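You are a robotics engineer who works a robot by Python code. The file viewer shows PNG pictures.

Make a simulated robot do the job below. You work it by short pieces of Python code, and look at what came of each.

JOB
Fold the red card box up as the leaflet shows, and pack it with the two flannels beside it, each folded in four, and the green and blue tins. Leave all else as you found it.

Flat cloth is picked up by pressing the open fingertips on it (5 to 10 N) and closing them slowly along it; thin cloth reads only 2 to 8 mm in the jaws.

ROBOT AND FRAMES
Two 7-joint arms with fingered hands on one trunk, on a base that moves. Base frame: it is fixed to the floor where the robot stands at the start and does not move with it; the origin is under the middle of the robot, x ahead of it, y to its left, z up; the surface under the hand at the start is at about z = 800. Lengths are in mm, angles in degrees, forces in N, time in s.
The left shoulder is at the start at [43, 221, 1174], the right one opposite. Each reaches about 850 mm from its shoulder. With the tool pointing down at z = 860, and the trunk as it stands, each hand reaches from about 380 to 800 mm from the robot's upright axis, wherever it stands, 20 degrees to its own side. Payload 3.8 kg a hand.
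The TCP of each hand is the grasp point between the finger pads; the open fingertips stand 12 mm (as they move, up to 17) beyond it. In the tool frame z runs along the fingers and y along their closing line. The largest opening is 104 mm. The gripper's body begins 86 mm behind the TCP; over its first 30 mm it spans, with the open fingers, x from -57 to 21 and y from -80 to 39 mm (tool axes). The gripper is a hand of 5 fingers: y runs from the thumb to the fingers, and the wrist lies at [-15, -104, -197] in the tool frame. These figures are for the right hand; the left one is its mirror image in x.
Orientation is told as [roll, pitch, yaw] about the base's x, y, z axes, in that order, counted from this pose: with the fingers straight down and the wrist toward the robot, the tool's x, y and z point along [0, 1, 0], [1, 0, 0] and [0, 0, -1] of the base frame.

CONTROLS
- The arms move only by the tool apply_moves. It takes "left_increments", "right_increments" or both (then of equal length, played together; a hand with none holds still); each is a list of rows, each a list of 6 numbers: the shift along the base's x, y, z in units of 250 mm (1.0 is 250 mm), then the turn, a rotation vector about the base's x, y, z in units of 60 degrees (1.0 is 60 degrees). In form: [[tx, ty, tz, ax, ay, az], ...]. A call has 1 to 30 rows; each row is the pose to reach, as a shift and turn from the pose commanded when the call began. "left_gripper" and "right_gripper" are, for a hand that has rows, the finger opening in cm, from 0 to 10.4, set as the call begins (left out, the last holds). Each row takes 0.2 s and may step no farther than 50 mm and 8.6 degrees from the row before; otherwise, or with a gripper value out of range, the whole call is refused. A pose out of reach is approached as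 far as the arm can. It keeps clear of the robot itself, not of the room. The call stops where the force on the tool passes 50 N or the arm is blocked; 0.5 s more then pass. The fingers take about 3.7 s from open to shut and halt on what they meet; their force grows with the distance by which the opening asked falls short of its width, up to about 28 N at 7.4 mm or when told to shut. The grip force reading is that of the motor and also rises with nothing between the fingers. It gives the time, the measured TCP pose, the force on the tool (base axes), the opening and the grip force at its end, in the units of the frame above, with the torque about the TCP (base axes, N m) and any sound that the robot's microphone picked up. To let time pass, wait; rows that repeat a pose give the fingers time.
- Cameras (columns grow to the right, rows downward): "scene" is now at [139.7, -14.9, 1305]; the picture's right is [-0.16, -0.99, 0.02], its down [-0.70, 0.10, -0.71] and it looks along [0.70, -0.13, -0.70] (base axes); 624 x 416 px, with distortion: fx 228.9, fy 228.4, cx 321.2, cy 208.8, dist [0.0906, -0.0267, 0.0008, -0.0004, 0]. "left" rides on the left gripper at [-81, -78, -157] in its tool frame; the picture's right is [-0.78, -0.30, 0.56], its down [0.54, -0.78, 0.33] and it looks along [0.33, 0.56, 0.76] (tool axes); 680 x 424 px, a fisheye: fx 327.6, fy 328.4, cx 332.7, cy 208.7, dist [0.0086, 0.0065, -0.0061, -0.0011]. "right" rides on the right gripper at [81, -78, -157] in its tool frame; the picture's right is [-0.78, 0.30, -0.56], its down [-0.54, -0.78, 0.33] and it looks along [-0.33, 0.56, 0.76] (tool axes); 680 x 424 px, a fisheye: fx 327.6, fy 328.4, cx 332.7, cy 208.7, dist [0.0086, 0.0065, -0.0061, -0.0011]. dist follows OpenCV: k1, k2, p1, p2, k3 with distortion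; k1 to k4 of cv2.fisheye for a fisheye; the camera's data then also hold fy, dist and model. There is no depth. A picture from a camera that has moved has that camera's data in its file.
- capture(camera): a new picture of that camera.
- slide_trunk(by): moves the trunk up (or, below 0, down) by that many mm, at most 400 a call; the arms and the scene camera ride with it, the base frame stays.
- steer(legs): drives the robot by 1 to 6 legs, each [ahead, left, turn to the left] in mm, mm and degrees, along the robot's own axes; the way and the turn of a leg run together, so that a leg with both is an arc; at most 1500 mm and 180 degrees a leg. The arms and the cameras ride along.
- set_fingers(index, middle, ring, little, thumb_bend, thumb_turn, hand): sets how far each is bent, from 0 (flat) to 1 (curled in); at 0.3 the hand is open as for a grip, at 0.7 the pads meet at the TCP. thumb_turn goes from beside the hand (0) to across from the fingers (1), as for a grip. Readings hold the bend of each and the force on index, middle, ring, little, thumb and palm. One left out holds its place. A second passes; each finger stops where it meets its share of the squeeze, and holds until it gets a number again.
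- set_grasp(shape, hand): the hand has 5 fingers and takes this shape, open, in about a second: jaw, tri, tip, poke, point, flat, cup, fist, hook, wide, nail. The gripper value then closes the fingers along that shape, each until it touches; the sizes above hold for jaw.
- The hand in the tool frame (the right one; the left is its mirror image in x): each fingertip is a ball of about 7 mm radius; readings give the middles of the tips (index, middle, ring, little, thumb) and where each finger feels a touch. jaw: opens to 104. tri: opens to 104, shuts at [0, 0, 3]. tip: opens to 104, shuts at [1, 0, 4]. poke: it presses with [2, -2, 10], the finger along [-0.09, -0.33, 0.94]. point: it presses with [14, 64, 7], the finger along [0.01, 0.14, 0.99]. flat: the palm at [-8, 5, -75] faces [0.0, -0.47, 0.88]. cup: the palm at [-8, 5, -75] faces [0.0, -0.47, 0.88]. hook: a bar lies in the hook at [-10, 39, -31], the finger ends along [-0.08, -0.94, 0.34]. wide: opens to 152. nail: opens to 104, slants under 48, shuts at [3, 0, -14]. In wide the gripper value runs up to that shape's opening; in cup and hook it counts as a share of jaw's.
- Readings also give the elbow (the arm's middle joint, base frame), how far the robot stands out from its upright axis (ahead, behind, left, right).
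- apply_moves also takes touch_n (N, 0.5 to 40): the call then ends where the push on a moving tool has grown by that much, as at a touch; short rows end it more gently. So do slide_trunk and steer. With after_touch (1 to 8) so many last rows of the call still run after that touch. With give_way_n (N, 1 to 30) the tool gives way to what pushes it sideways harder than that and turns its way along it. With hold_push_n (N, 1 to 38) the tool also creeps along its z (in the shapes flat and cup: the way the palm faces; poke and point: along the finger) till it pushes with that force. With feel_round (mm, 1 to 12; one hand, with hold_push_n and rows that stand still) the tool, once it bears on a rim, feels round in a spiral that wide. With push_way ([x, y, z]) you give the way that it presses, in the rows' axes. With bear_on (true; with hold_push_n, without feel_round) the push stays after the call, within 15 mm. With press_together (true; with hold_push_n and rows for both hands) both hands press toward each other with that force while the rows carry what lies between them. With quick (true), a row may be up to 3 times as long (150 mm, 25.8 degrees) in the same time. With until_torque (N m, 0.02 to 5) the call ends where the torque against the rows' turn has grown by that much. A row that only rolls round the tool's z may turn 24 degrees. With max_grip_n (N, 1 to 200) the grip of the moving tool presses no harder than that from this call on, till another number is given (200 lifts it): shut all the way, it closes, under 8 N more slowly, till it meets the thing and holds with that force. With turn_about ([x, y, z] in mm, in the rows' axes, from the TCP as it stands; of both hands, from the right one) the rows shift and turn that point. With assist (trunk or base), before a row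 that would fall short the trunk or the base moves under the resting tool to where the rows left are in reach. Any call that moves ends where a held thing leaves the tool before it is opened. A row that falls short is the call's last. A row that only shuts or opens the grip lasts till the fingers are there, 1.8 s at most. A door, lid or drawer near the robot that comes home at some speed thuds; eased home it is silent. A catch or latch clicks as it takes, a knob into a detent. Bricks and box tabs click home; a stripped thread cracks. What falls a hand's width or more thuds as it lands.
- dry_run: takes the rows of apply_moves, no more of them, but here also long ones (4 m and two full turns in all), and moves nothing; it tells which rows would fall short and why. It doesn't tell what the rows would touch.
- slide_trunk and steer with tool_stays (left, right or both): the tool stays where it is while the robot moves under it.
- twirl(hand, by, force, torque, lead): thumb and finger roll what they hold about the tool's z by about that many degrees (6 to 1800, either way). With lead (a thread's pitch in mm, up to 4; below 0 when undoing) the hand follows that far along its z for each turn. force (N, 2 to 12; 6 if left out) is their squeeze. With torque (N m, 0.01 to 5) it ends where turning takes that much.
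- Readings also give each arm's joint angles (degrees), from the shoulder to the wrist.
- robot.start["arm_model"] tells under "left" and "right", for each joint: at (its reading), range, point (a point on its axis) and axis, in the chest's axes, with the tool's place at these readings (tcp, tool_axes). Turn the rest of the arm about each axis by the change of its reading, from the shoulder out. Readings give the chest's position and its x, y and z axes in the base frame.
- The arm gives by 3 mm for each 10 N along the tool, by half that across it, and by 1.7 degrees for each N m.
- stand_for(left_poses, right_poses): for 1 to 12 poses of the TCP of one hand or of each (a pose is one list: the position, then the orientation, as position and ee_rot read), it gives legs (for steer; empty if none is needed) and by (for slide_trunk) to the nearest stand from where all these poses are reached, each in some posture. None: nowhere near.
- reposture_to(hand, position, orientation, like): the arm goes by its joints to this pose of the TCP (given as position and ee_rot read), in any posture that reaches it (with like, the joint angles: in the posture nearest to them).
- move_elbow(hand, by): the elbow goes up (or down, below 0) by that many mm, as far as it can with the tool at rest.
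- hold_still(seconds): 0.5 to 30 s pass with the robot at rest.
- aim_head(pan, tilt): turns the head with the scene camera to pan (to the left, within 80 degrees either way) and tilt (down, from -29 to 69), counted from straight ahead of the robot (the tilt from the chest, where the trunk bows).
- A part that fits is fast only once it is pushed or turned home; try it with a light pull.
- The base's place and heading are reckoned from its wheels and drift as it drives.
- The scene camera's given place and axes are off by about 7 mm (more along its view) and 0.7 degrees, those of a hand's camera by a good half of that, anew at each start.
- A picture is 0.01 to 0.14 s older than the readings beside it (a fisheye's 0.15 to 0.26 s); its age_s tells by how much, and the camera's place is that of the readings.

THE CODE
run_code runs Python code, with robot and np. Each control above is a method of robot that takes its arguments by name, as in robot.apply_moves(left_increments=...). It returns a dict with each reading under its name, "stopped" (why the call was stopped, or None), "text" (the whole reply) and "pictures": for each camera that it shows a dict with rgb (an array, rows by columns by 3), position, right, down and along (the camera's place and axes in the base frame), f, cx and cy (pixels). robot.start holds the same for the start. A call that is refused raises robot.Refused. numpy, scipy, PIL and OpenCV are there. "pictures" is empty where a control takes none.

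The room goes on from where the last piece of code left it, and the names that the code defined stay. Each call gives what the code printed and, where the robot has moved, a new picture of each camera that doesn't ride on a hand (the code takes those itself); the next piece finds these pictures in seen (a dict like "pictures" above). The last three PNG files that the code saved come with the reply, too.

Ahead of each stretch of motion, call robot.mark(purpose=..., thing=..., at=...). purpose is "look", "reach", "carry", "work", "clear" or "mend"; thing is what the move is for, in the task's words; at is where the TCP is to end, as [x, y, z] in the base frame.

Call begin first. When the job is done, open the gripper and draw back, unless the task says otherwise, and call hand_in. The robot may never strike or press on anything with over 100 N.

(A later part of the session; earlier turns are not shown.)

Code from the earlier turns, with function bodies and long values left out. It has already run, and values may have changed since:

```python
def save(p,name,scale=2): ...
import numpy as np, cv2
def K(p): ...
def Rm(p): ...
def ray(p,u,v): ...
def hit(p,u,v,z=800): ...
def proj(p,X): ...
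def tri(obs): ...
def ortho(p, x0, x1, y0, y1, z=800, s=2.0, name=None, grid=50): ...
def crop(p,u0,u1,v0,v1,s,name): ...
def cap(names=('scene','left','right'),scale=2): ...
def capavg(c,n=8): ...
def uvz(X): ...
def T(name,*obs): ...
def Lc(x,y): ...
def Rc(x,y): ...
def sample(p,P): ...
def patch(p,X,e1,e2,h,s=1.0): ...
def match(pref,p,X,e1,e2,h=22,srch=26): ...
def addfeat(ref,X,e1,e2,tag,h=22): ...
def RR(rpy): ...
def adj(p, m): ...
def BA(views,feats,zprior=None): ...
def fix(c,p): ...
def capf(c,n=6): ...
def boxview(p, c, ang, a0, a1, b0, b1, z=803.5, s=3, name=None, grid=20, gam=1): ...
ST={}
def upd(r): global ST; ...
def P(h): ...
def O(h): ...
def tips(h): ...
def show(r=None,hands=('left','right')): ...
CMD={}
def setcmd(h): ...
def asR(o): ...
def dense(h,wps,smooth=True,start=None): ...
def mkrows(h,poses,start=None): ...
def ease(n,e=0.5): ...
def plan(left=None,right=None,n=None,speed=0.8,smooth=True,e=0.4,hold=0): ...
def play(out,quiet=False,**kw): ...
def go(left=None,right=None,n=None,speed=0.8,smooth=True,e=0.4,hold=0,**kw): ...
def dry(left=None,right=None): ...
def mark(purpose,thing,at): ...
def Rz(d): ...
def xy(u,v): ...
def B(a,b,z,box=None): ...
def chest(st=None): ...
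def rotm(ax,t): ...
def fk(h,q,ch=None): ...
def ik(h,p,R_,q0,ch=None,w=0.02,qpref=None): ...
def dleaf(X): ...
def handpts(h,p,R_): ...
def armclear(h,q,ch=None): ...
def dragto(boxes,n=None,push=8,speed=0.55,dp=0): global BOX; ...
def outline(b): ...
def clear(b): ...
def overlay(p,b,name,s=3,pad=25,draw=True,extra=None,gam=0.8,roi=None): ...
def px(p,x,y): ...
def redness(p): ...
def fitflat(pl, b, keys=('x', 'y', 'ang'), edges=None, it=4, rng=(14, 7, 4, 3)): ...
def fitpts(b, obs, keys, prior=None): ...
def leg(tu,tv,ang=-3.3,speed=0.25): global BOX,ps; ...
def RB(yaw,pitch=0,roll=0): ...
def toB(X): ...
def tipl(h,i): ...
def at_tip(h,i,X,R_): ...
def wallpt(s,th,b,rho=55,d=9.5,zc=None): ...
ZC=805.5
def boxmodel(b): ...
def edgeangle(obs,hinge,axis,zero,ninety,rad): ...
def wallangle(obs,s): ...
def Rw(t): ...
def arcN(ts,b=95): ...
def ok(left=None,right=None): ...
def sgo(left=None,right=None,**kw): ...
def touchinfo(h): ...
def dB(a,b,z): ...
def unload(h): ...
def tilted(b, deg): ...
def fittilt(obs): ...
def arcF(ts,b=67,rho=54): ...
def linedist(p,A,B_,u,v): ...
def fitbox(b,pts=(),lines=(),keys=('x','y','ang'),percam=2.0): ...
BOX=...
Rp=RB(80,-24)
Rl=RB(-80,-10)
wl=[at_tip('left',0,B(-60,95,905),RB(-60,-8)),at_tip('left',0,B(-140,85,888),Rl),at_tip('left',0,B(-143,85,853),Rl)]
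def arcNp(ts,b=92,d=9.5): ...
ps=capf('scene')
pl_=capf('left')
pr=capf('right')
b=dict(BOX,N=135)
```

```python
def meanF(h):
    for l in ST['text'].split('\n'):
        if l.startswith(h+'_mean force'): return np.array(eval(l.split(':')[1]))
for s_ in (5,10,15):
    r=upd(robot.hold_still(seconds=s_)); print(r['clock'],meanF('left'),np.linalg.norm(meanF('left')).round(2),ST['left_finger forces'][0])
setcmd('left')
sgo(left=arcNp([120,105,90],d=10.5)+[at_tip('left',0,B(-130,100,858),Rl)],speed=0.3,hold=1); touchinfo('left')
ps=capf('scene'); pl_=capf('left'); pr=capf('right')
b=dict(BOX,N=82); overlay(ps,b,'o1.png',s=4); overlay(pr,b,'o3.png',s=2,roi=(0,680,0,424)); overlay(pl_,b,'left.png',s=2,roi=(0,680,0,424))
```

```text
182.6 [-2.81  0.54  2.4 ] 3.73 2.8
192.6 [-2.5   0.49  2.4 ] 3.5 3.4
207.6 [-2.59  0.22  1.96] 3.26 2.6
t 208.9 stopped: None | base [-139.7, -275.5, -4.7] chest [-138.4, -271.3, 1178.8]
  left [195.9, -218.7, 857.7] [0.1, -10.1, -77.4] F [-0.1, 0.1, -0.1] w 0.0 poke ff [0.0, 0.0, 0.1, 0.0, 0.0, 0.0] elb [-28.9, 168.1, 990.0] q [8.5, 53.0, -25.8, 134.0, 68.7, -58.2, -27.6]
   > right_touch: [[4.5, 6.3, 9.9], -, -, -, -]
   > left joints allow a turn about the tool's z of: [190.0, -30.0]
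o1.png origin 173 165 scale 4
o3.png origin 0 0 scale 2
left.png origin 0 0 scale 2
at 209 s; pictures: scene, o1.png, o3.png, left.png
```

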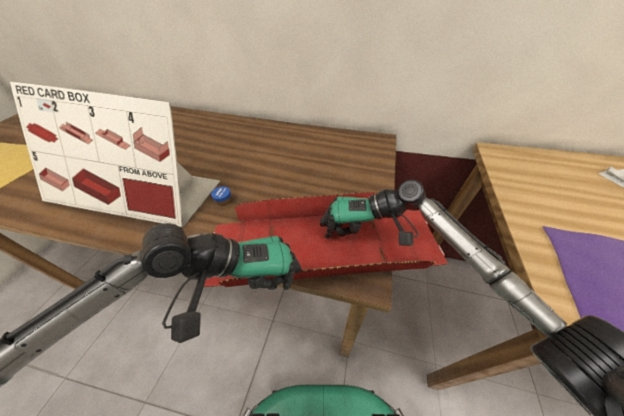

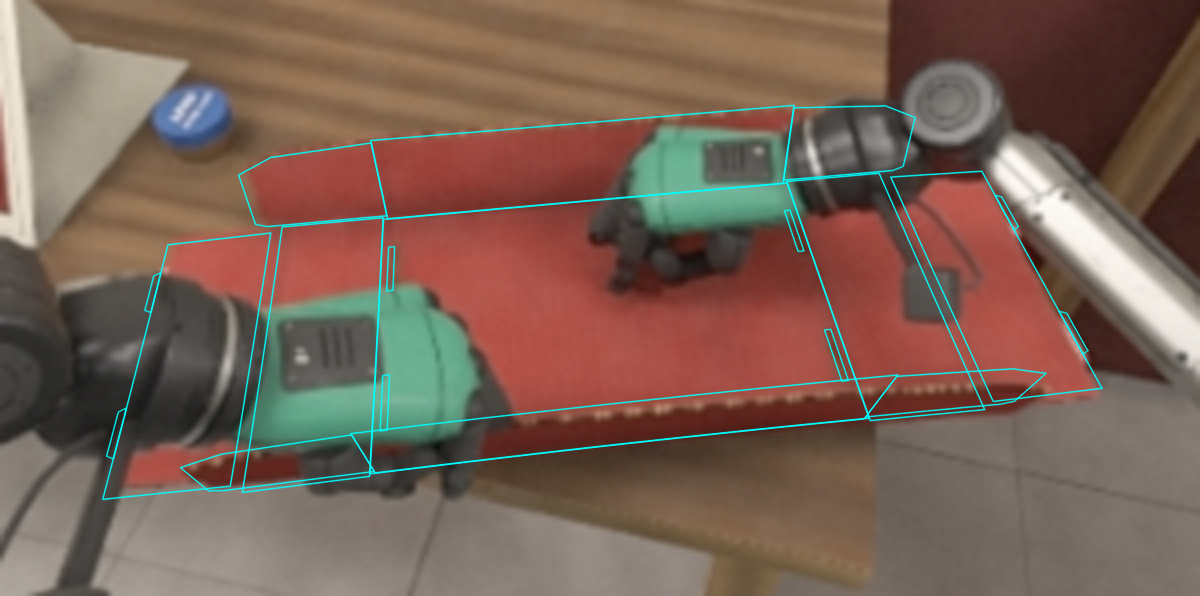

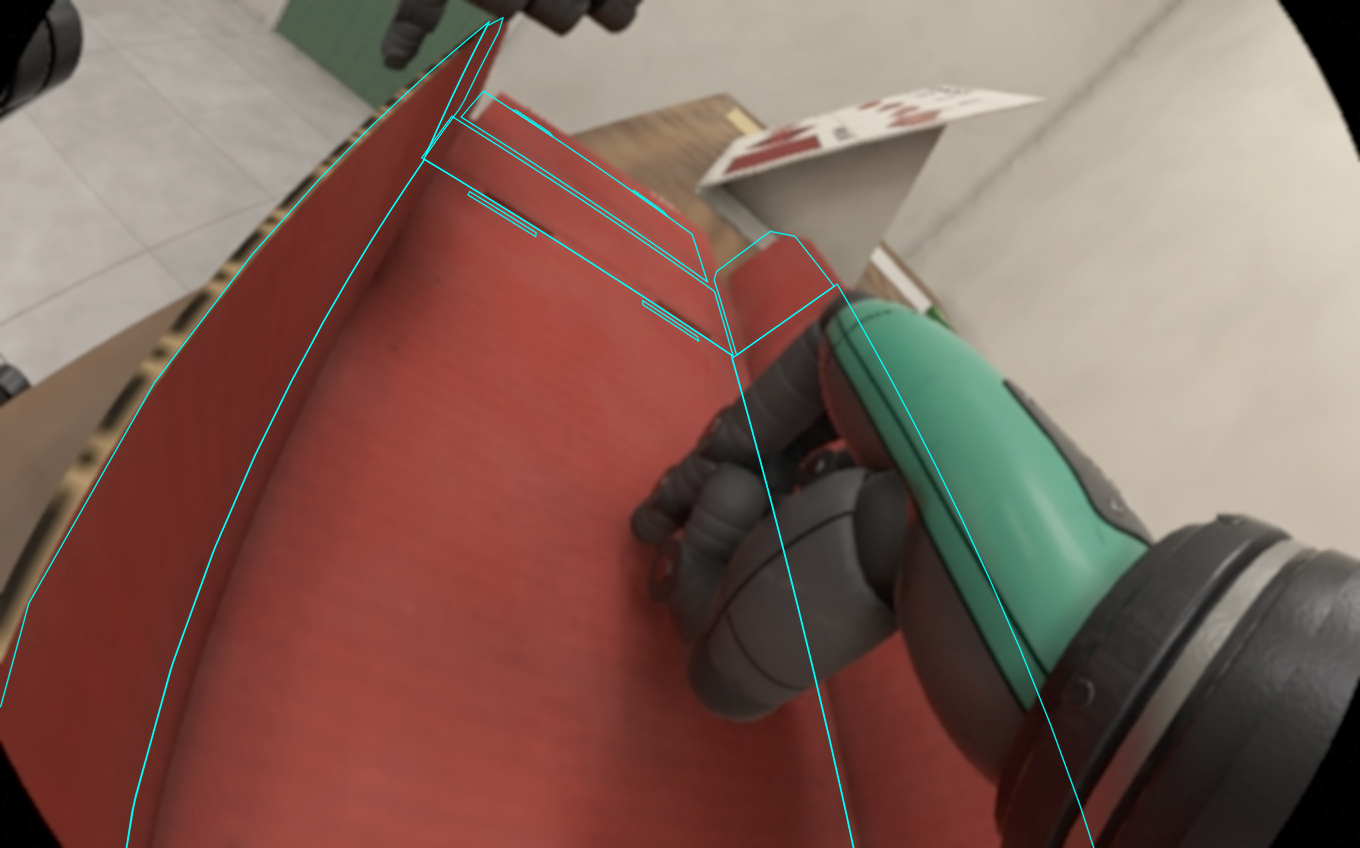

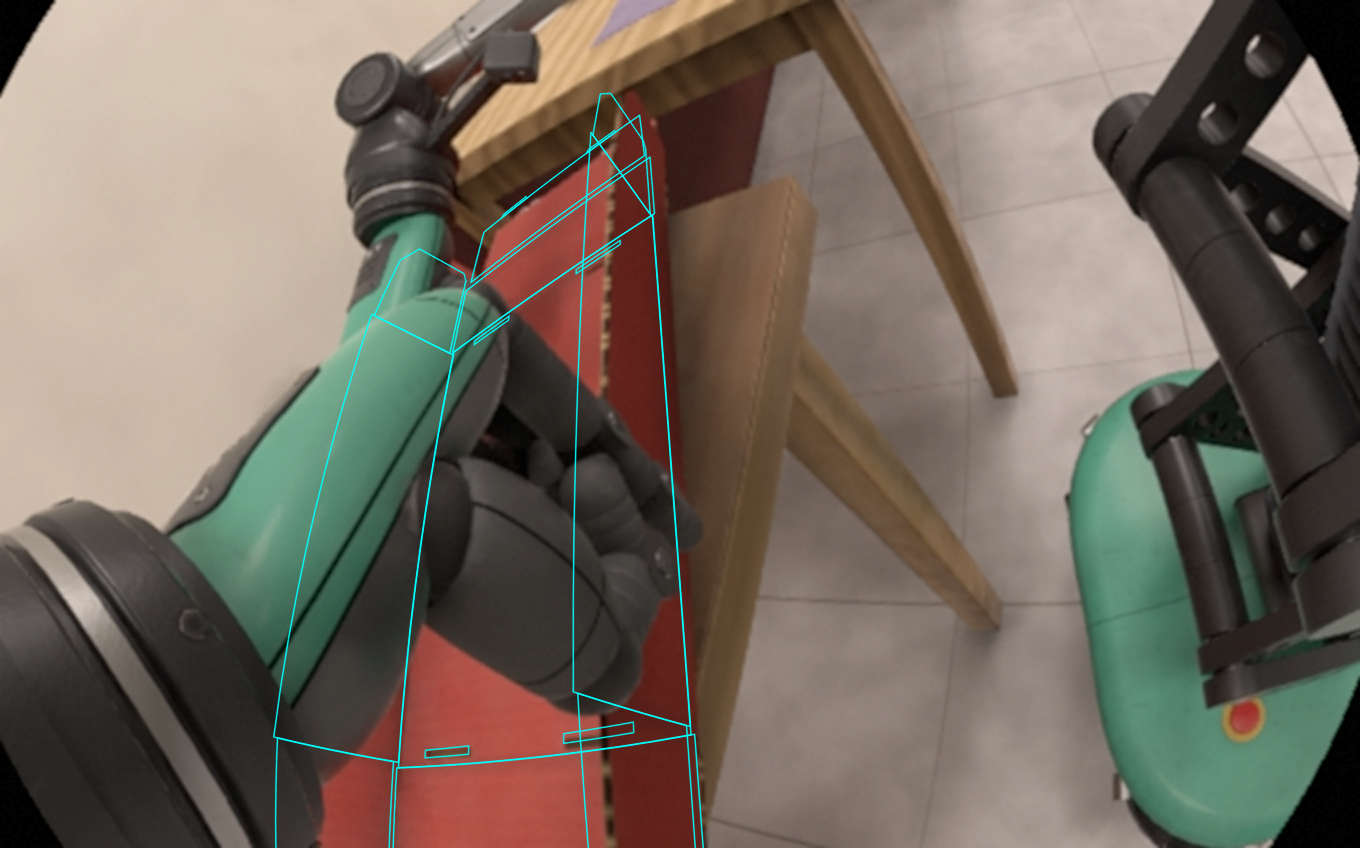

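```python
BOX=fitbox(dict(BOX,N=76),pts=[(('IL',1),px(ps,168,238)),(('IR',2),px(ps,1098,394)),(('slotL1',0),px(pl_,468,751)),(('slotL1',1),px(pl_,425,755)),(('slotL-1',2),px(pr,487,192)),(('slotL-1',3),px(pr,553,235)),(('slotL1',3),px(pr,657,300)),(('slotL1',2),px(pr,712,339)),(('slotR-1',0),px(pl_,590,274))],
 lines=[(('N',1,2),px(pl_,604,350)),(('N',1,2),px(pl_,608,230)),(('N',1,2),px(pr,150,385)),(('N',1,2),px(pr,330,170)),(('N',1,2),px(ps,620,412)),(('N',1,2),px(ps,800,400)),(('F',1,2),px(ps,480,130)),(('F',1,2),px(ps,600,124))],keys=('x','y','ang','F','N'))
overlay(ps,BOX,'o1.png',s=4); overlay(pl_,BOX,'left.png',s=2,roi=(0,680,0,424))
```

```text
{'x': 324.6, 'y': -301.9, 'ang': 1.5, 'F': 81.8, 'N': 77.4} off {'left': [-5.2, -0.8, -1.0], 'right': [5.7, 1.9, 0.9], 'scene': [-0.4, -1.1, -0.2]} res [-0.4  0.2 -0.2  0.4  2.2  0.6  1.8 -0.1  1.2  1.   0.5  0.  -0.2  1.2 -1.  -0.3 -2.9 -0.4 -1.  -1.2  1.  -0.5  0.1 -0.8  0.3 -0.3]
o1.png origin 171 166 scale 4
left.png origin 0 0 scale 2
at 209 s; pictures: o1.png, left.png
```

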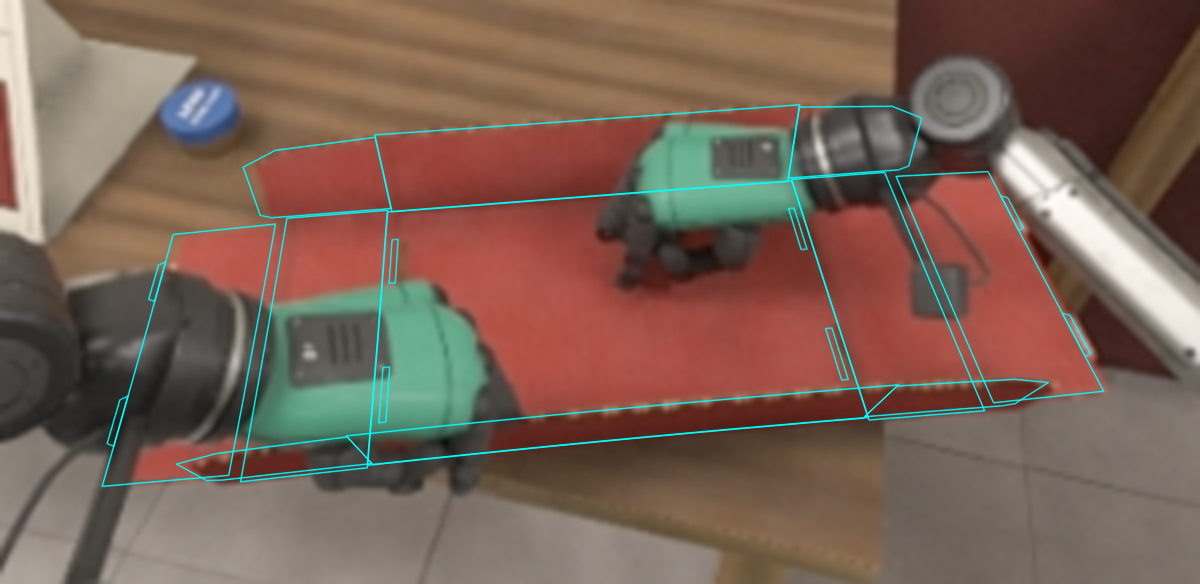

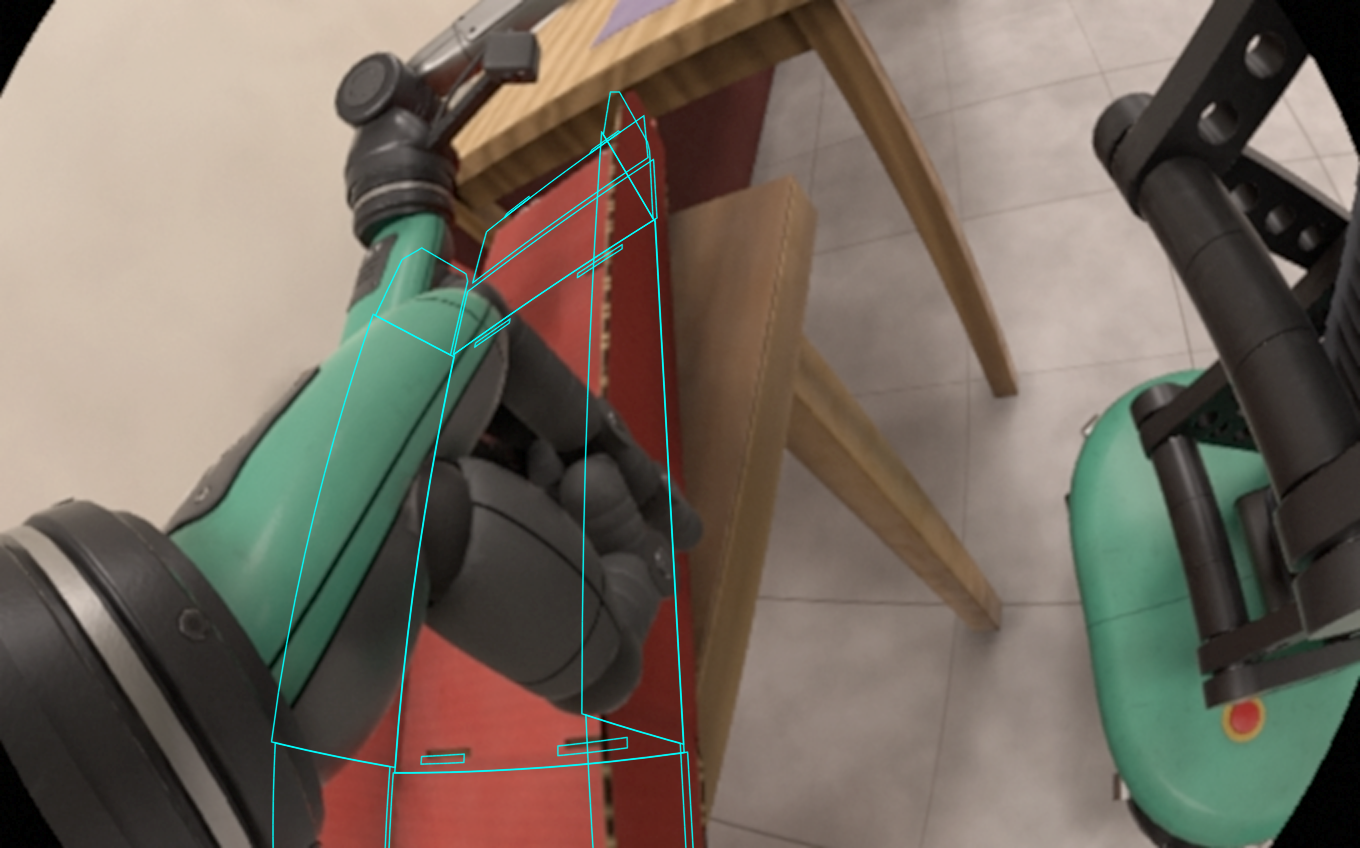

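```python
BOX['F']=80
def earpt(s,e,phi,x=58,y=52,d=9.5):
    t=np.radians(BOX['F' if s>0 else 'N']); f=np.radians(phi)
    up=np.array([s*np.cos(t),0,np.sin(t)]); nin=np.array([-s*np.sin(t),0,np.cos(t)]); eb=np.array([0,e,0.])
    dd=eb*np.cos(f)+nin*np.sin(f); nout=eb*np.sin(f)-nin*np.cos(f)
    q=np.array([s*92.,e*141,ZC])+x*dd+y*up+d*nout
    return B(*q)
def chkclear(h,wps):
    q=np.array(ST[h+'_joint angles']); out=[]; Rl_=CMD[h][1]
    for p,o in wps:
        Rl_=Rl_ if o is None else asR(o); q,e_=ik(h,p,Rl_,q); out.append(armclear(h,q))
    print('leaflet clearance',out)
Rl=RB(-70,-9)
mark('work','near left ear of the box',earpt(-1,1,135))
wps=[at_tip('left',0,B(-128,170,857),RB(-75,-9)),at_tip('left',0,earpt(-1,1,-8),Rl)]+[at_tip('left',0,earpt(-1,1,f),Rl) for f in (10,30,50,70,90,110,125)]
chkclear('left',wps)
sgo(left=wps,speed=0.36,hold=1); touchinfo('left')
pl_=capf('left'); pr=capf('right'); ps=capf('scene')
b=dict(BOX,NL=125); overlay(ps,b,'o1.png',s=4); overlay(pr,b,'o3.png',s=2,roi=(0,680,0,424)); overlay(pl_,b,'left.png',s=2,roi=(0,680,0,424))
```

```text
leaflet clearance [(249, 284), (232, 283), (217, 269), (205, 255), (197, 242), (197, 234), (203, 232), (215, 237), (222, 245)]
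t 212.8 stopped: None | base [-139.7, -275.5, -4.7] chest [-138.3, -271.4, 1178.5]
  left [271.7, -186.6, 869.9] [0.4, -9.0, -68.3] F [0.2, 0.7, 0.3] w 0.0 poke ff [0.4, 0.0, 0.0, 0.0, 0.0, 0.0] elb [2.0, 170.2, 1003.0] q [18.4, 54.4, -26.5, 125.0, 71.6, -57.8, -23.4]
   > left_touch: [[-7.8, 9.8, -6.7], -, -, -, -]
   > right_touch: [[4.2, 6.0, 9.8], -, -, -, -]
   > left joints allow a turn about the tool's z of: [180.0, -110.0]
left finger 0 touch at [-54.2 105.8 878. ] tip [-51.1 115.4 866.6] offset(tool) [ -6.2   9.6 -10.1] N 0.4
o1.png origin 170 166 scale 4
o3.png origin 0 0 scale 2
left.png origin 0 0 scale 2
at 213 s; pictures: scene, o1.png, o3.png, left.png
```

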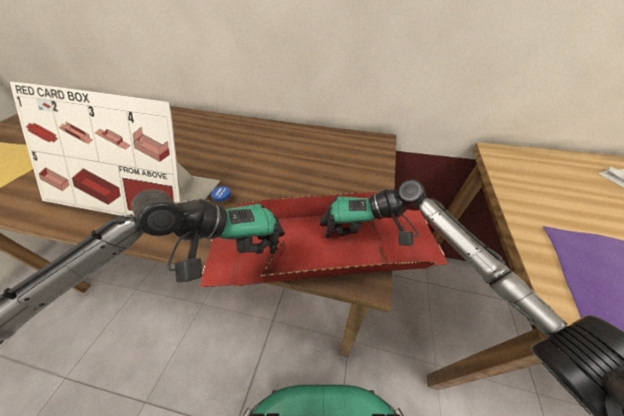

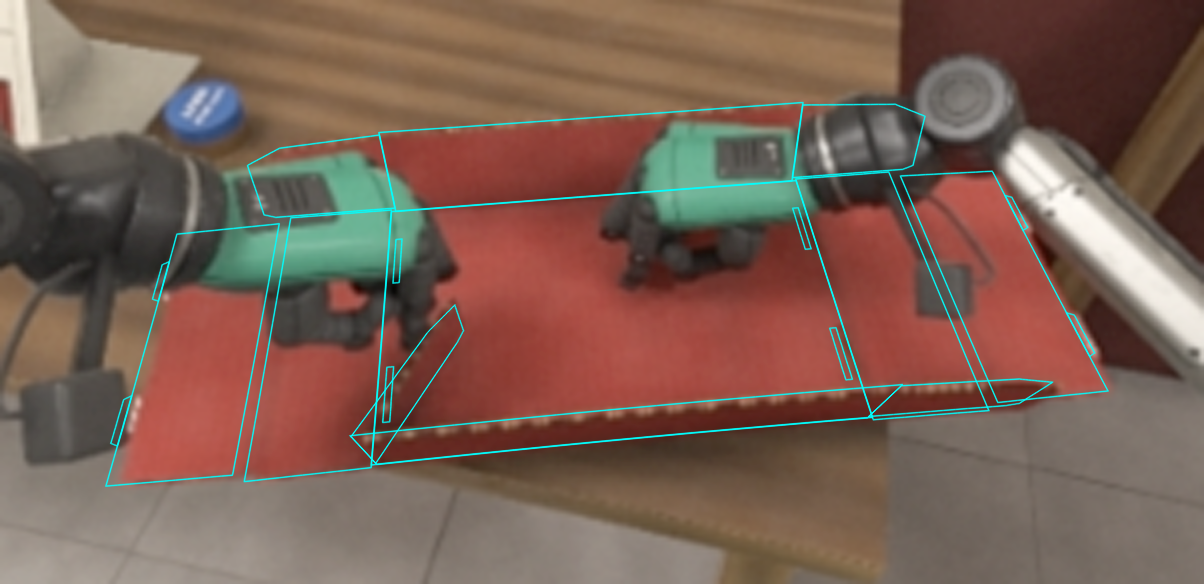

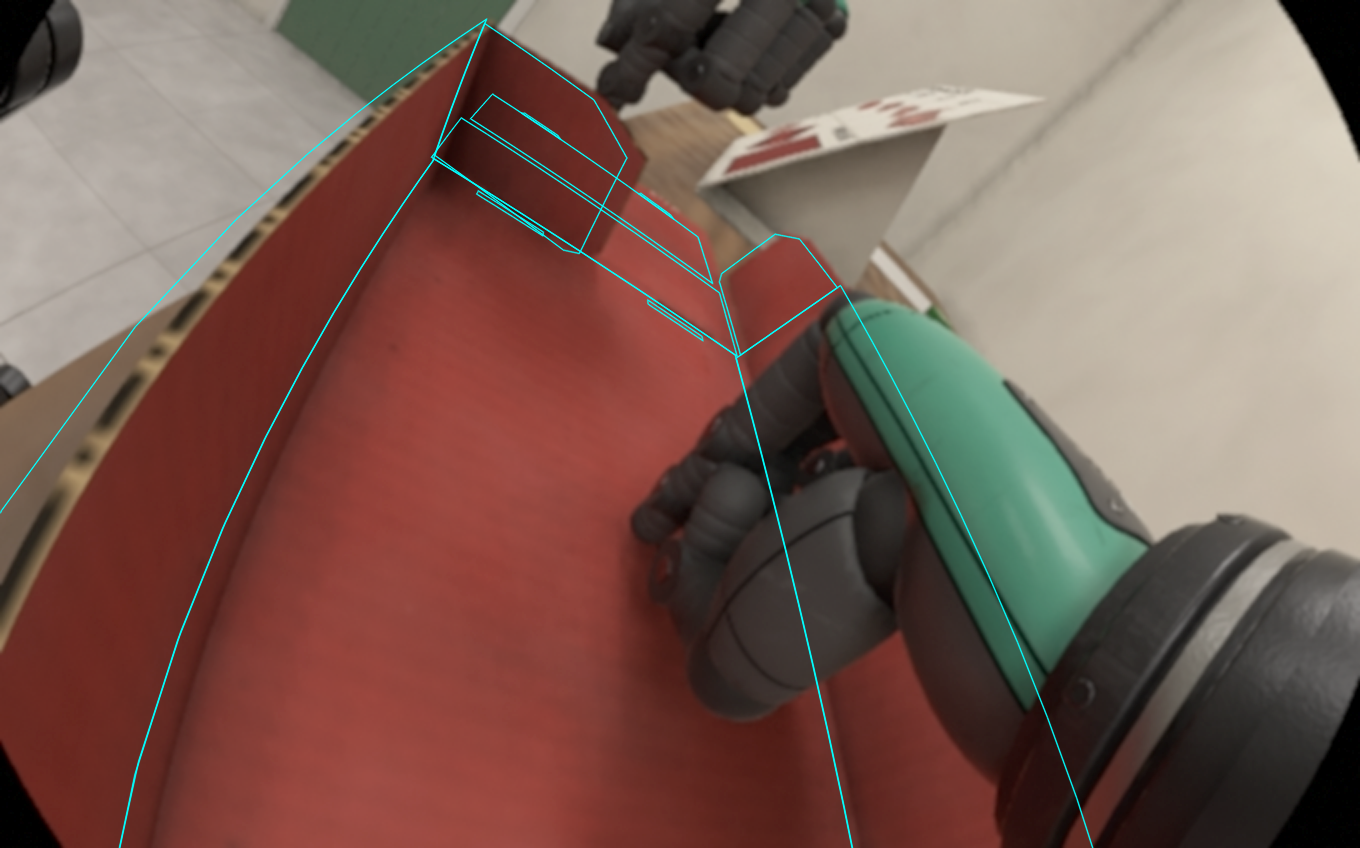

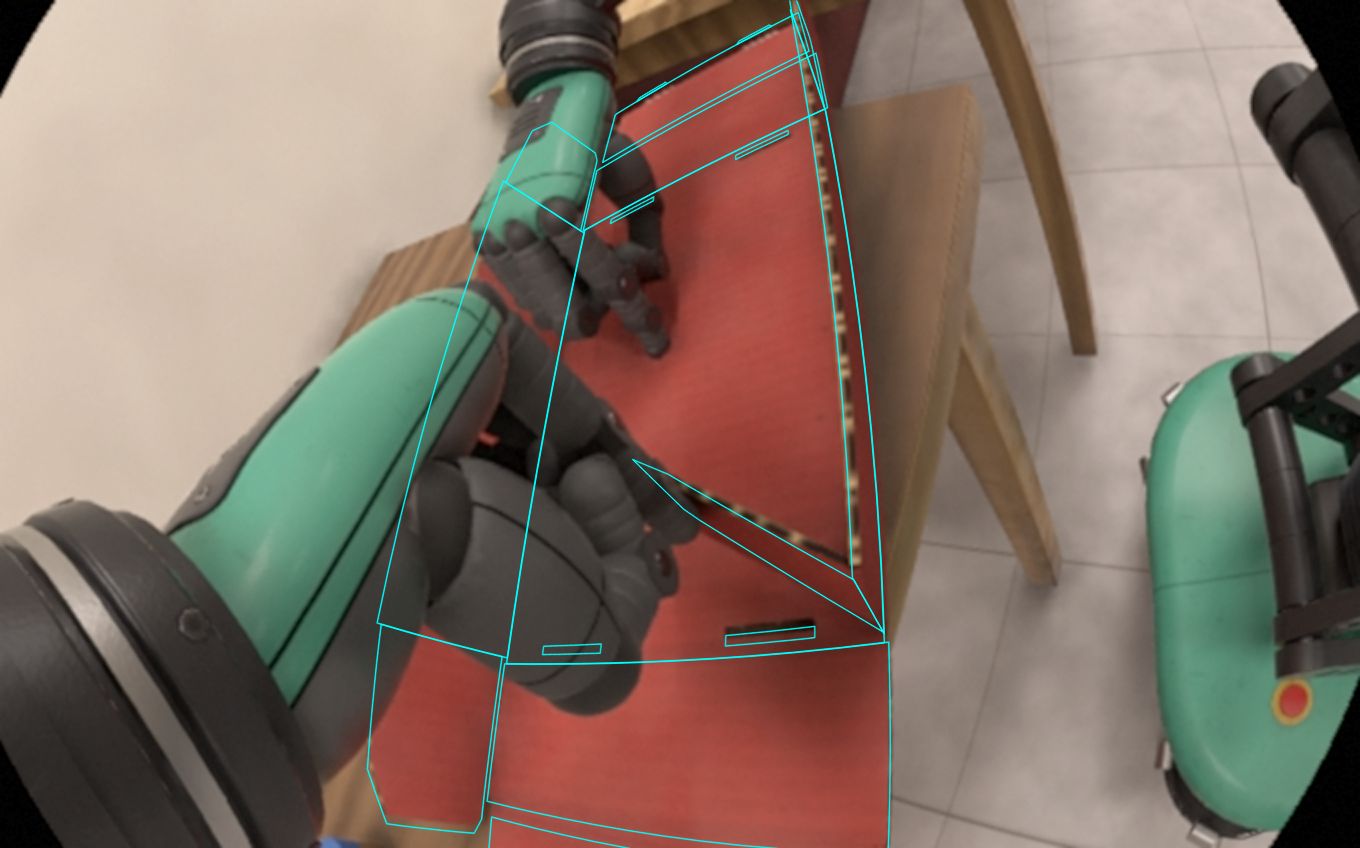

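```python
import inspect
show()
ps=capf('scene'); pl=capf('left'); pr=capf('right')
b=dict(BOX,NL=125)
overlay(ps,b,'s.png',s=0); overlay(pl,b,'l.png',s=0); overlay(pr,b,'r.png',s=0)
```

```text
t 212.8 stopped: None | base [-139.7, -275.5, -4.7] chest [-138.3, -271.4, 1178.5]
  left [271.7, -186.6, 869.9] [0.4, -9.0, -68.3] F [0.2, 0.7, 0.3] w 0.0 poke ff [0.4, 0.0, 0.0, 0.0, 0.0, 0.0] elb [2.0, 170.2, 1003.0] q [18.4, 54.4, -26.5, 125.0, 71.6, -57.8, -23.4]
  right [340.2, -321.0, 816.2] [0.0, -23.9, 82.3] F [1.8, -1.5, 17.8] w 0.0 poke ff [18.9, 0.0, 0.1, 0.0, 0.0, 0.0] elb [26.0, -615.9, 946.9] q [34.7, 25.4, -35.3, 84.7, 90.3, -65.5, -68.1]
   > left_touch: [[-7.8, 9.8, -6.7], -, -, -, -]
   > right_touch: [[4.2, 6.0, 9.8], -, -, -, -]
   > left joints allow a turn about the tool's z of: [180.0, -110.0]
s.png origin 170 166 scale 4
l.png origin 158 0 scale 2
r.png origin 0 0 scale 2
at 213 s; pictures: s.png, l.png, r.png
```

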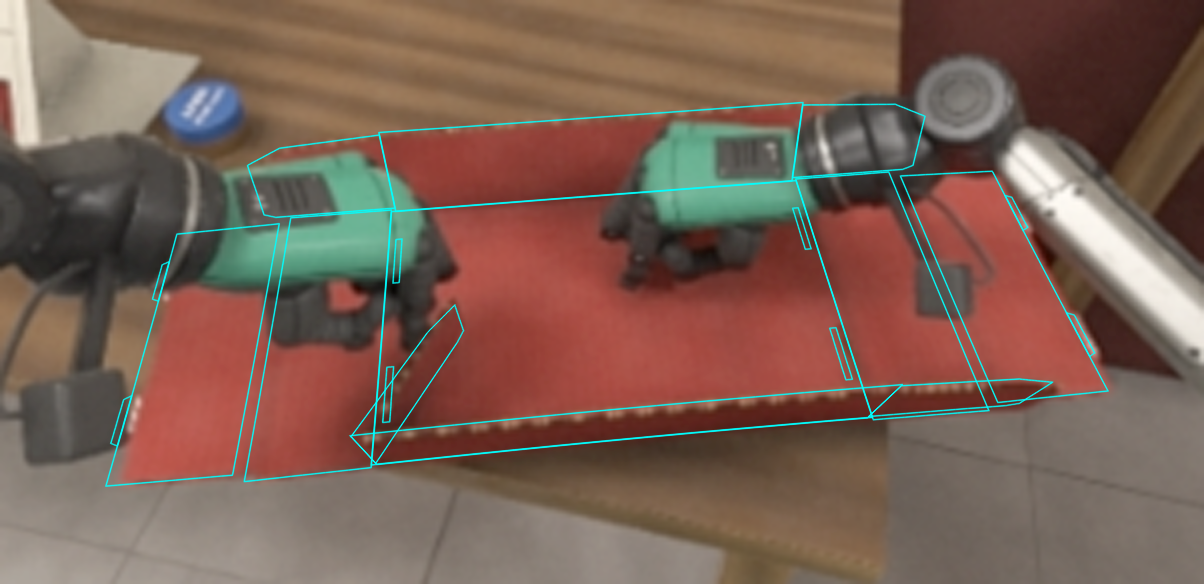

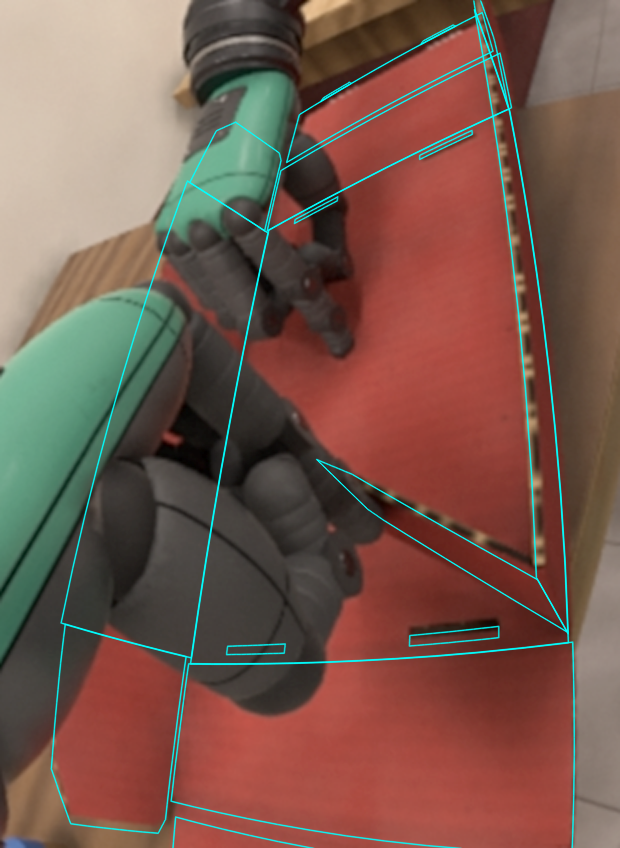

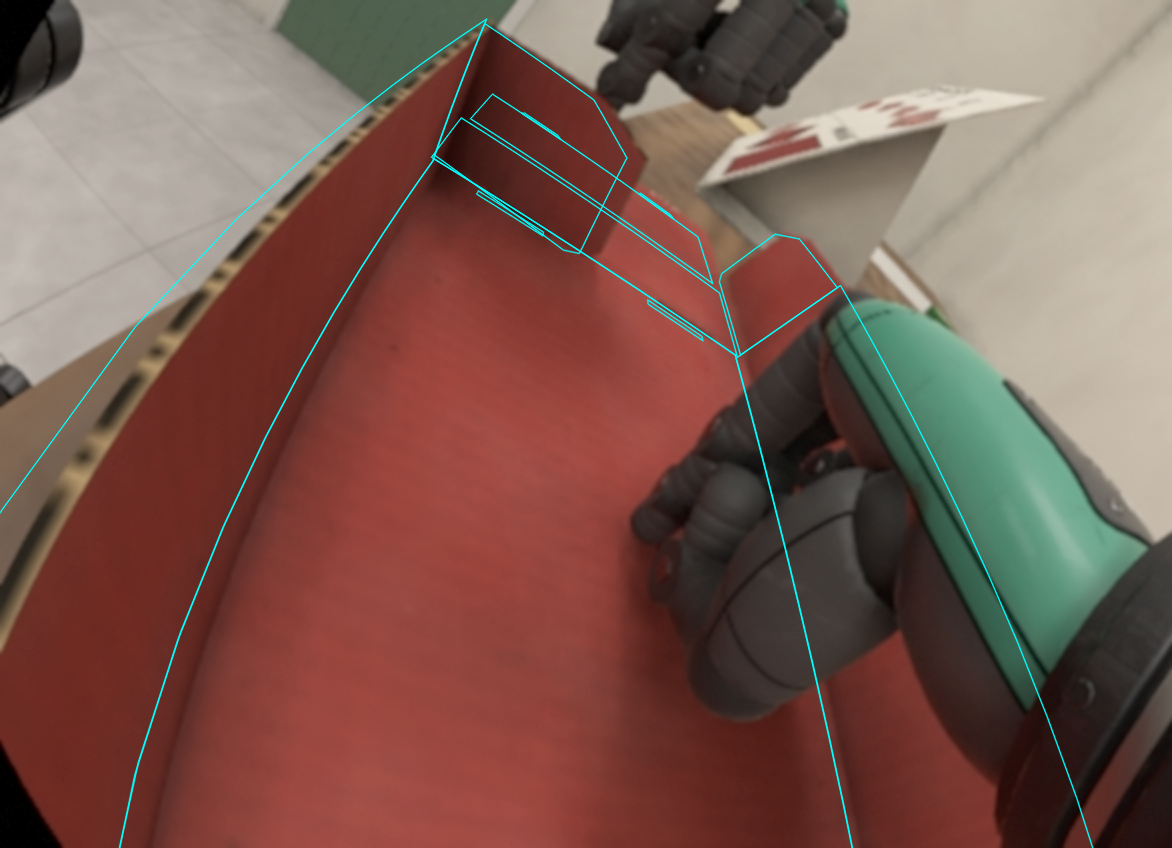

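```python
print(toB(tips('left')[0]), toB(earpt(-1,1,125)), toB(earpt(-1,1,125,58,53)))
W=[at_tip('left',0,earpt(-1,1,ph,58,53),Rl) for ph in (132,139,146)]
print([toB(earpt(-1,1,ph,58,53)) for ph in (132,139,146)])
mark('work','ear of the red card box',W[-1][0])
r=sgo(left=W,n=6,touch_n=3)
touchinfo('left')
pl=capf('left'); pr=capf('right')
b=dict(BOX,NL=135)
overlay(pl,b,'l.png',s=0); overlay(pr,b,'r.png',s=3,roi=(150,500,0,250))
```

```text
[[-51.1 115.4 866.6]] [[-51.7 115.5 867.8]] [[-51.9 115.5 868.8]]
[array([[-55.3, 109.3, 868. ]]), array([[-59.5, 103.5, 867.1]]), array([[-64.3,  98.2, 866. ]])]
t 214.4 stopped: None | base [-139.7, -275.4, -4.7] chest [-138.2, -271.4, 1178.5]
  left [258.8, -203.1, 868.1] [0.3, -9.0, -68.3] F [0.2, 0.8, 0.3] w 0.0 poke ff [0.7, 0.0, 0.1, 0.0, 0.0, 0.1] elb [0.9, 165.0, 996.9] q [18.2, 53.0, -28.4, 127.4, 67.5, -57.9, -19.9]
   > left_touch: [[-7.9, 2.8, 4.6], -, -, -, -]
   > right_touch: [[3.3, 7.1, 10.0], -, -, -, -]
   > left joints allow a turn about the tool's z of: [190.0, -120.0]
left finger 0 touch at [-69.4  94.5 864. ] tip [-64.4  99.3 864.8] offset(tool) [-6.3  2.6  1.2] N 0.7
l.png origin 146 0 scale 2
r.png origin 150 0 scale 3
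at 214 s; pictures: scene, l.png, r.png
```

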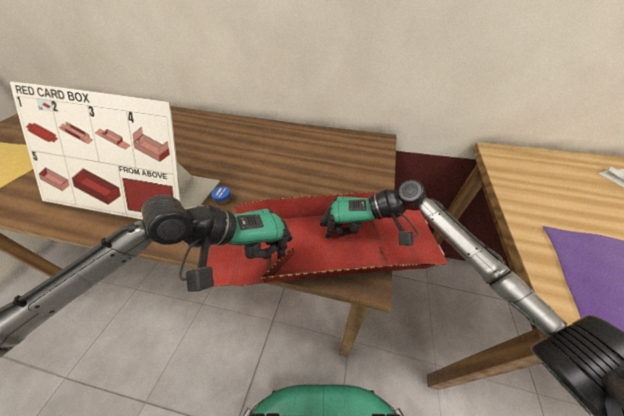

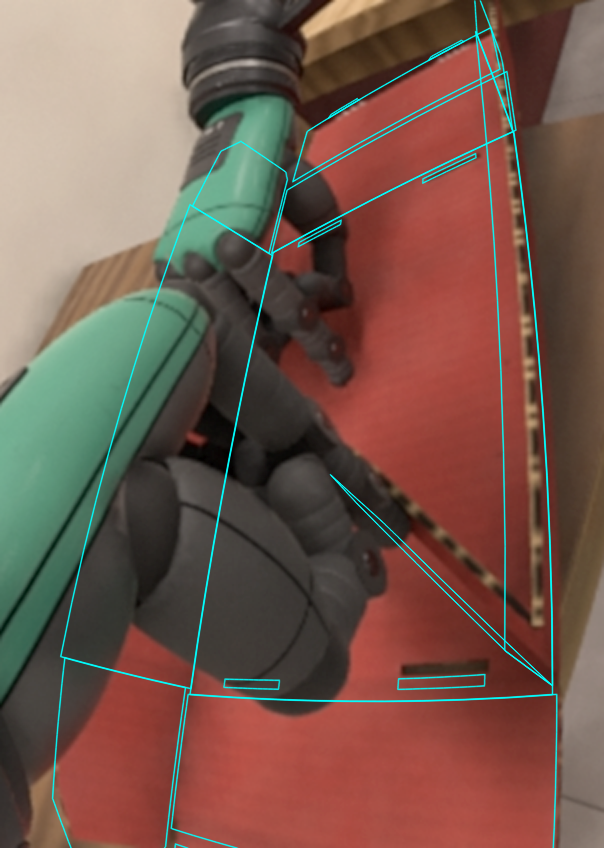

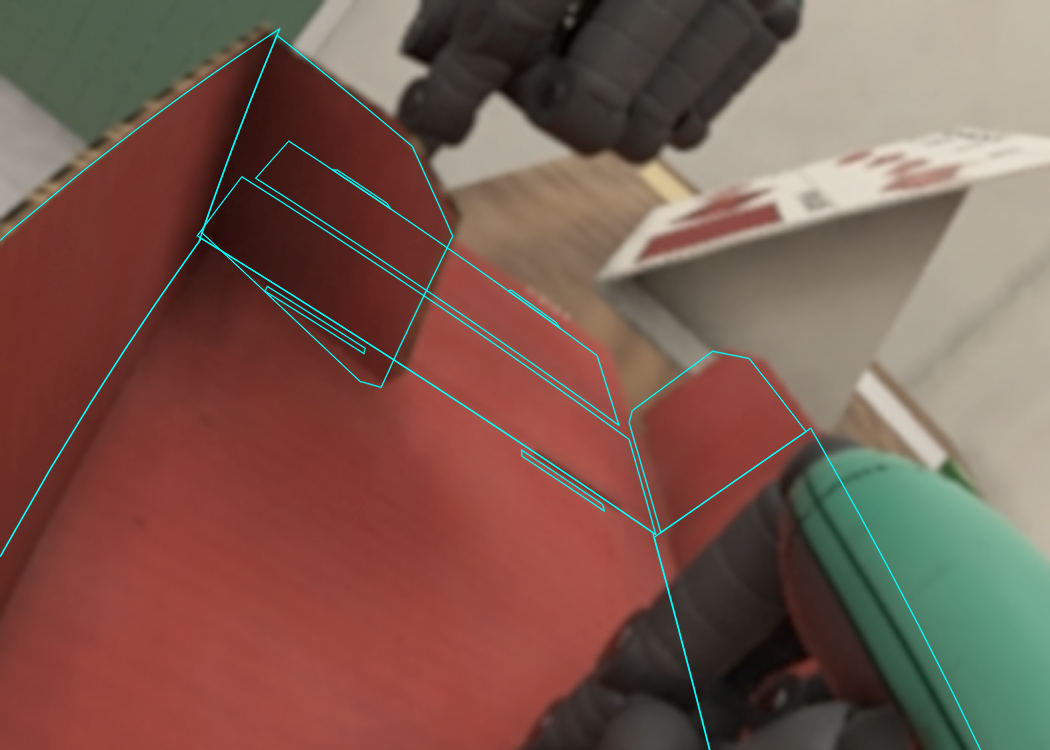

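```python
overlay(pl,b,'l.png',s=0); o_l=pl['_o']
overlay(pr,b,'r.png',s=3,roi=(150,500,0,250))
pts=[(('N',1),px(pl,537,624)),(('N',1),px(pr,270,28)),(('NL',3),px(pr,460,220)),(('NL',4),px(pr,403,368))]
lines=[(('NL',1,2),px(pl,450,550)),(('NL',1,2),px(pl,400,498)),(('N',1,2),px(pl,528,400)),(('N',1,2),px(pl,515,200))]
b2=fitbox(dict(BOX,NL=131),pts,lines,keys=('N','NL'),percam=3)
overlay(pl,b2,'l.png',s=0); overlay(pr,b2,'r.png',s=3,roi=(150,500,0,250))
```

```text
l.png origin 146 0 scale 2
r.png origin 150 0 scale 3
{'N': 72.2, 'NL': 134.5} off {'left': [-1.8, -5.5, 0.5], 'right': [3.8, 1.7, 0.1]} res [ 0.2  0.1  0.4  0.1 -0.1 -1.5 -0.5  1.5  1.1 -1.4  0.8 -1.2]
l.png origin 146 0 scale 2
r.png origin 150 0 scale 3
at 214 s; pictures: l.png, r.png
```

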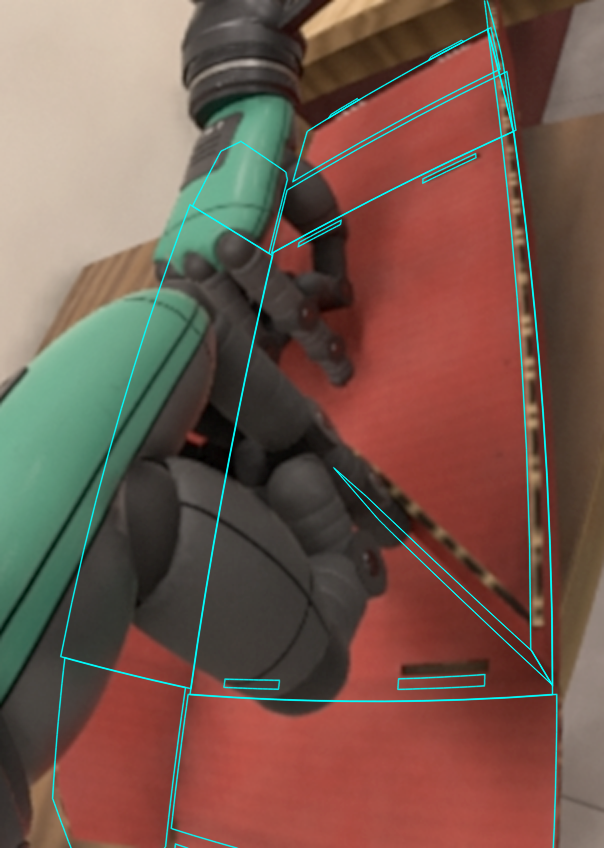

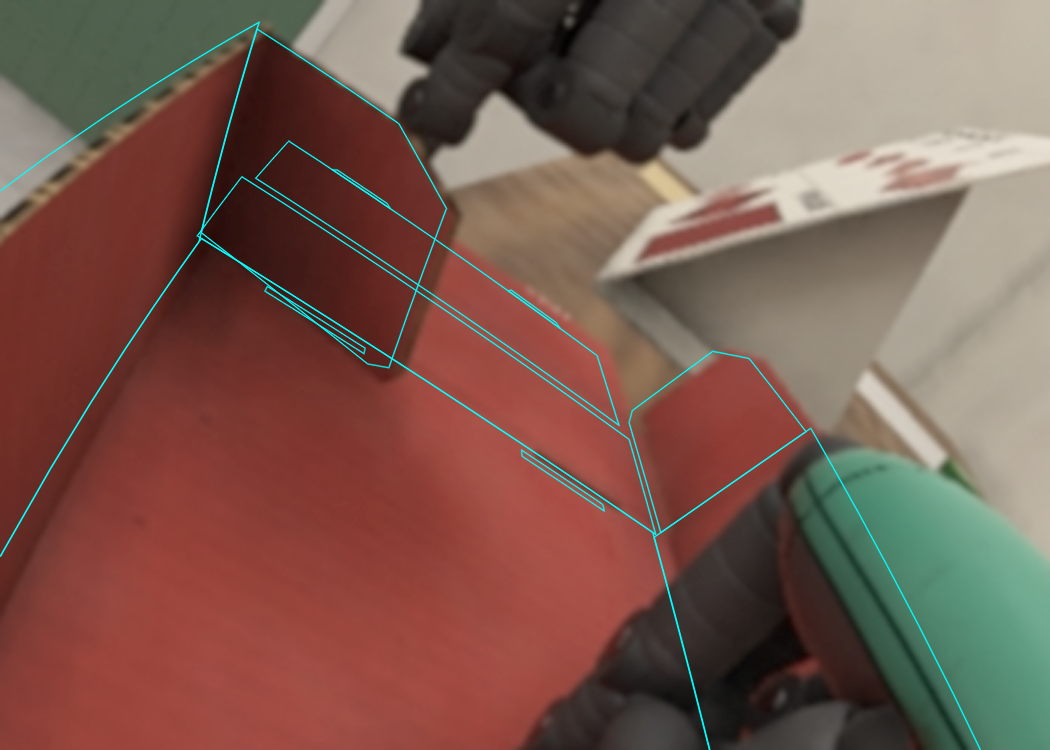

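```python
Rl2=RB(-38,-9)
W=[at_tip('left',0,earpt(-1,1,ph,58,53),Rl) for ph in (128,108)]+[at_tip('left',0,earpt(-1,1,85,58,60),Rl),at_tip('left',0,B(-25,175,900),RB(-66,-9)),at_tip('left',0,B(60,195,905),RB(-50,-9)),at_tip('left',0,B(121,200,895),Rl2)]
W2=[at_tip('left',0,earpt(1,1,ph,58,52),Rl2) for ph in (-10,0,30,60,90,120,145)]
chkclear('left',W+W2); print(ok(left=W+W2))
print([toB(earpt(1,1,ph,58,52))[0] for ph in (-10,0,30,60,90,120,145)])
```

```text
leaflet clearance [(225, 247), (215, 237), (204, 237), (184, 233), (119, 190), (78, 153), (73, 135), (77, 144), (99, 173), (129, 200), (157, 219), (178, 228), (188, 226)]
True
[array([120.2, 196.5, 853.3]), array([110.4, 199. , 855.1]), array([ 80.6, 196. , 860.3]), array([ 56.2, 178.2, 864.6]), array([ 43.9, 150.5, 866.8]), array([ 46.9, 120.2, 866.3]), array([ 60.6,  98.9, 863.8])]
at 214 s; pictures: scene
```

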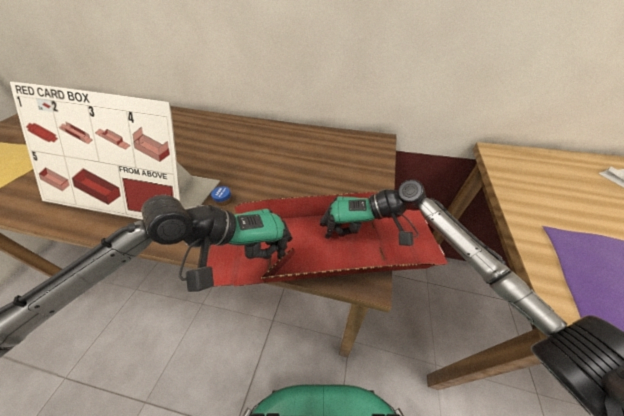

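```python
mark('reach','far-left ear of the red card box',W[-1][0])
r=go(left=W,speed=0.6)
ps=capf('scene'); pl=capf('left'); pr=capf('right')
b=dict(BOX,NL=78)
overlay(ps,b,'s.png',s=0); overlay(pl,b,'l.png',s=0); overlay(pr,b,'r.png',s=3,roi=(150,500,0,250))
```

```text
t 216.7 stopped: None | base [-139.7, -275.5, -4.7] chest [-138.2, -271.5, 1178.5]
  left [440.3, -96.7, 897.5] [-0.1, -8.8, -36.4] F [0.0, 0.1, 0.0] w 0.0 poke ff [0.1, 0.0, 0.0, 0.1, 0.1, 0.0] elb [58.0, 144.0, 1007.1] q [34.9, 48.0, -26.1, 102.1, 59.5, -59.5, -5.1]
   > right_touch: [[3.7, 6.2, 10.2], -, -, -, -]
   > left joints allow a turn about the tool's z of: [160.0, -150.0]
s.png origin 170 166 scale 4
l.png origin 349 0 scale 2
r.png origin 150 0 scale 3
at 217 s; pictures: scene, s.png, l.png, r.png
```

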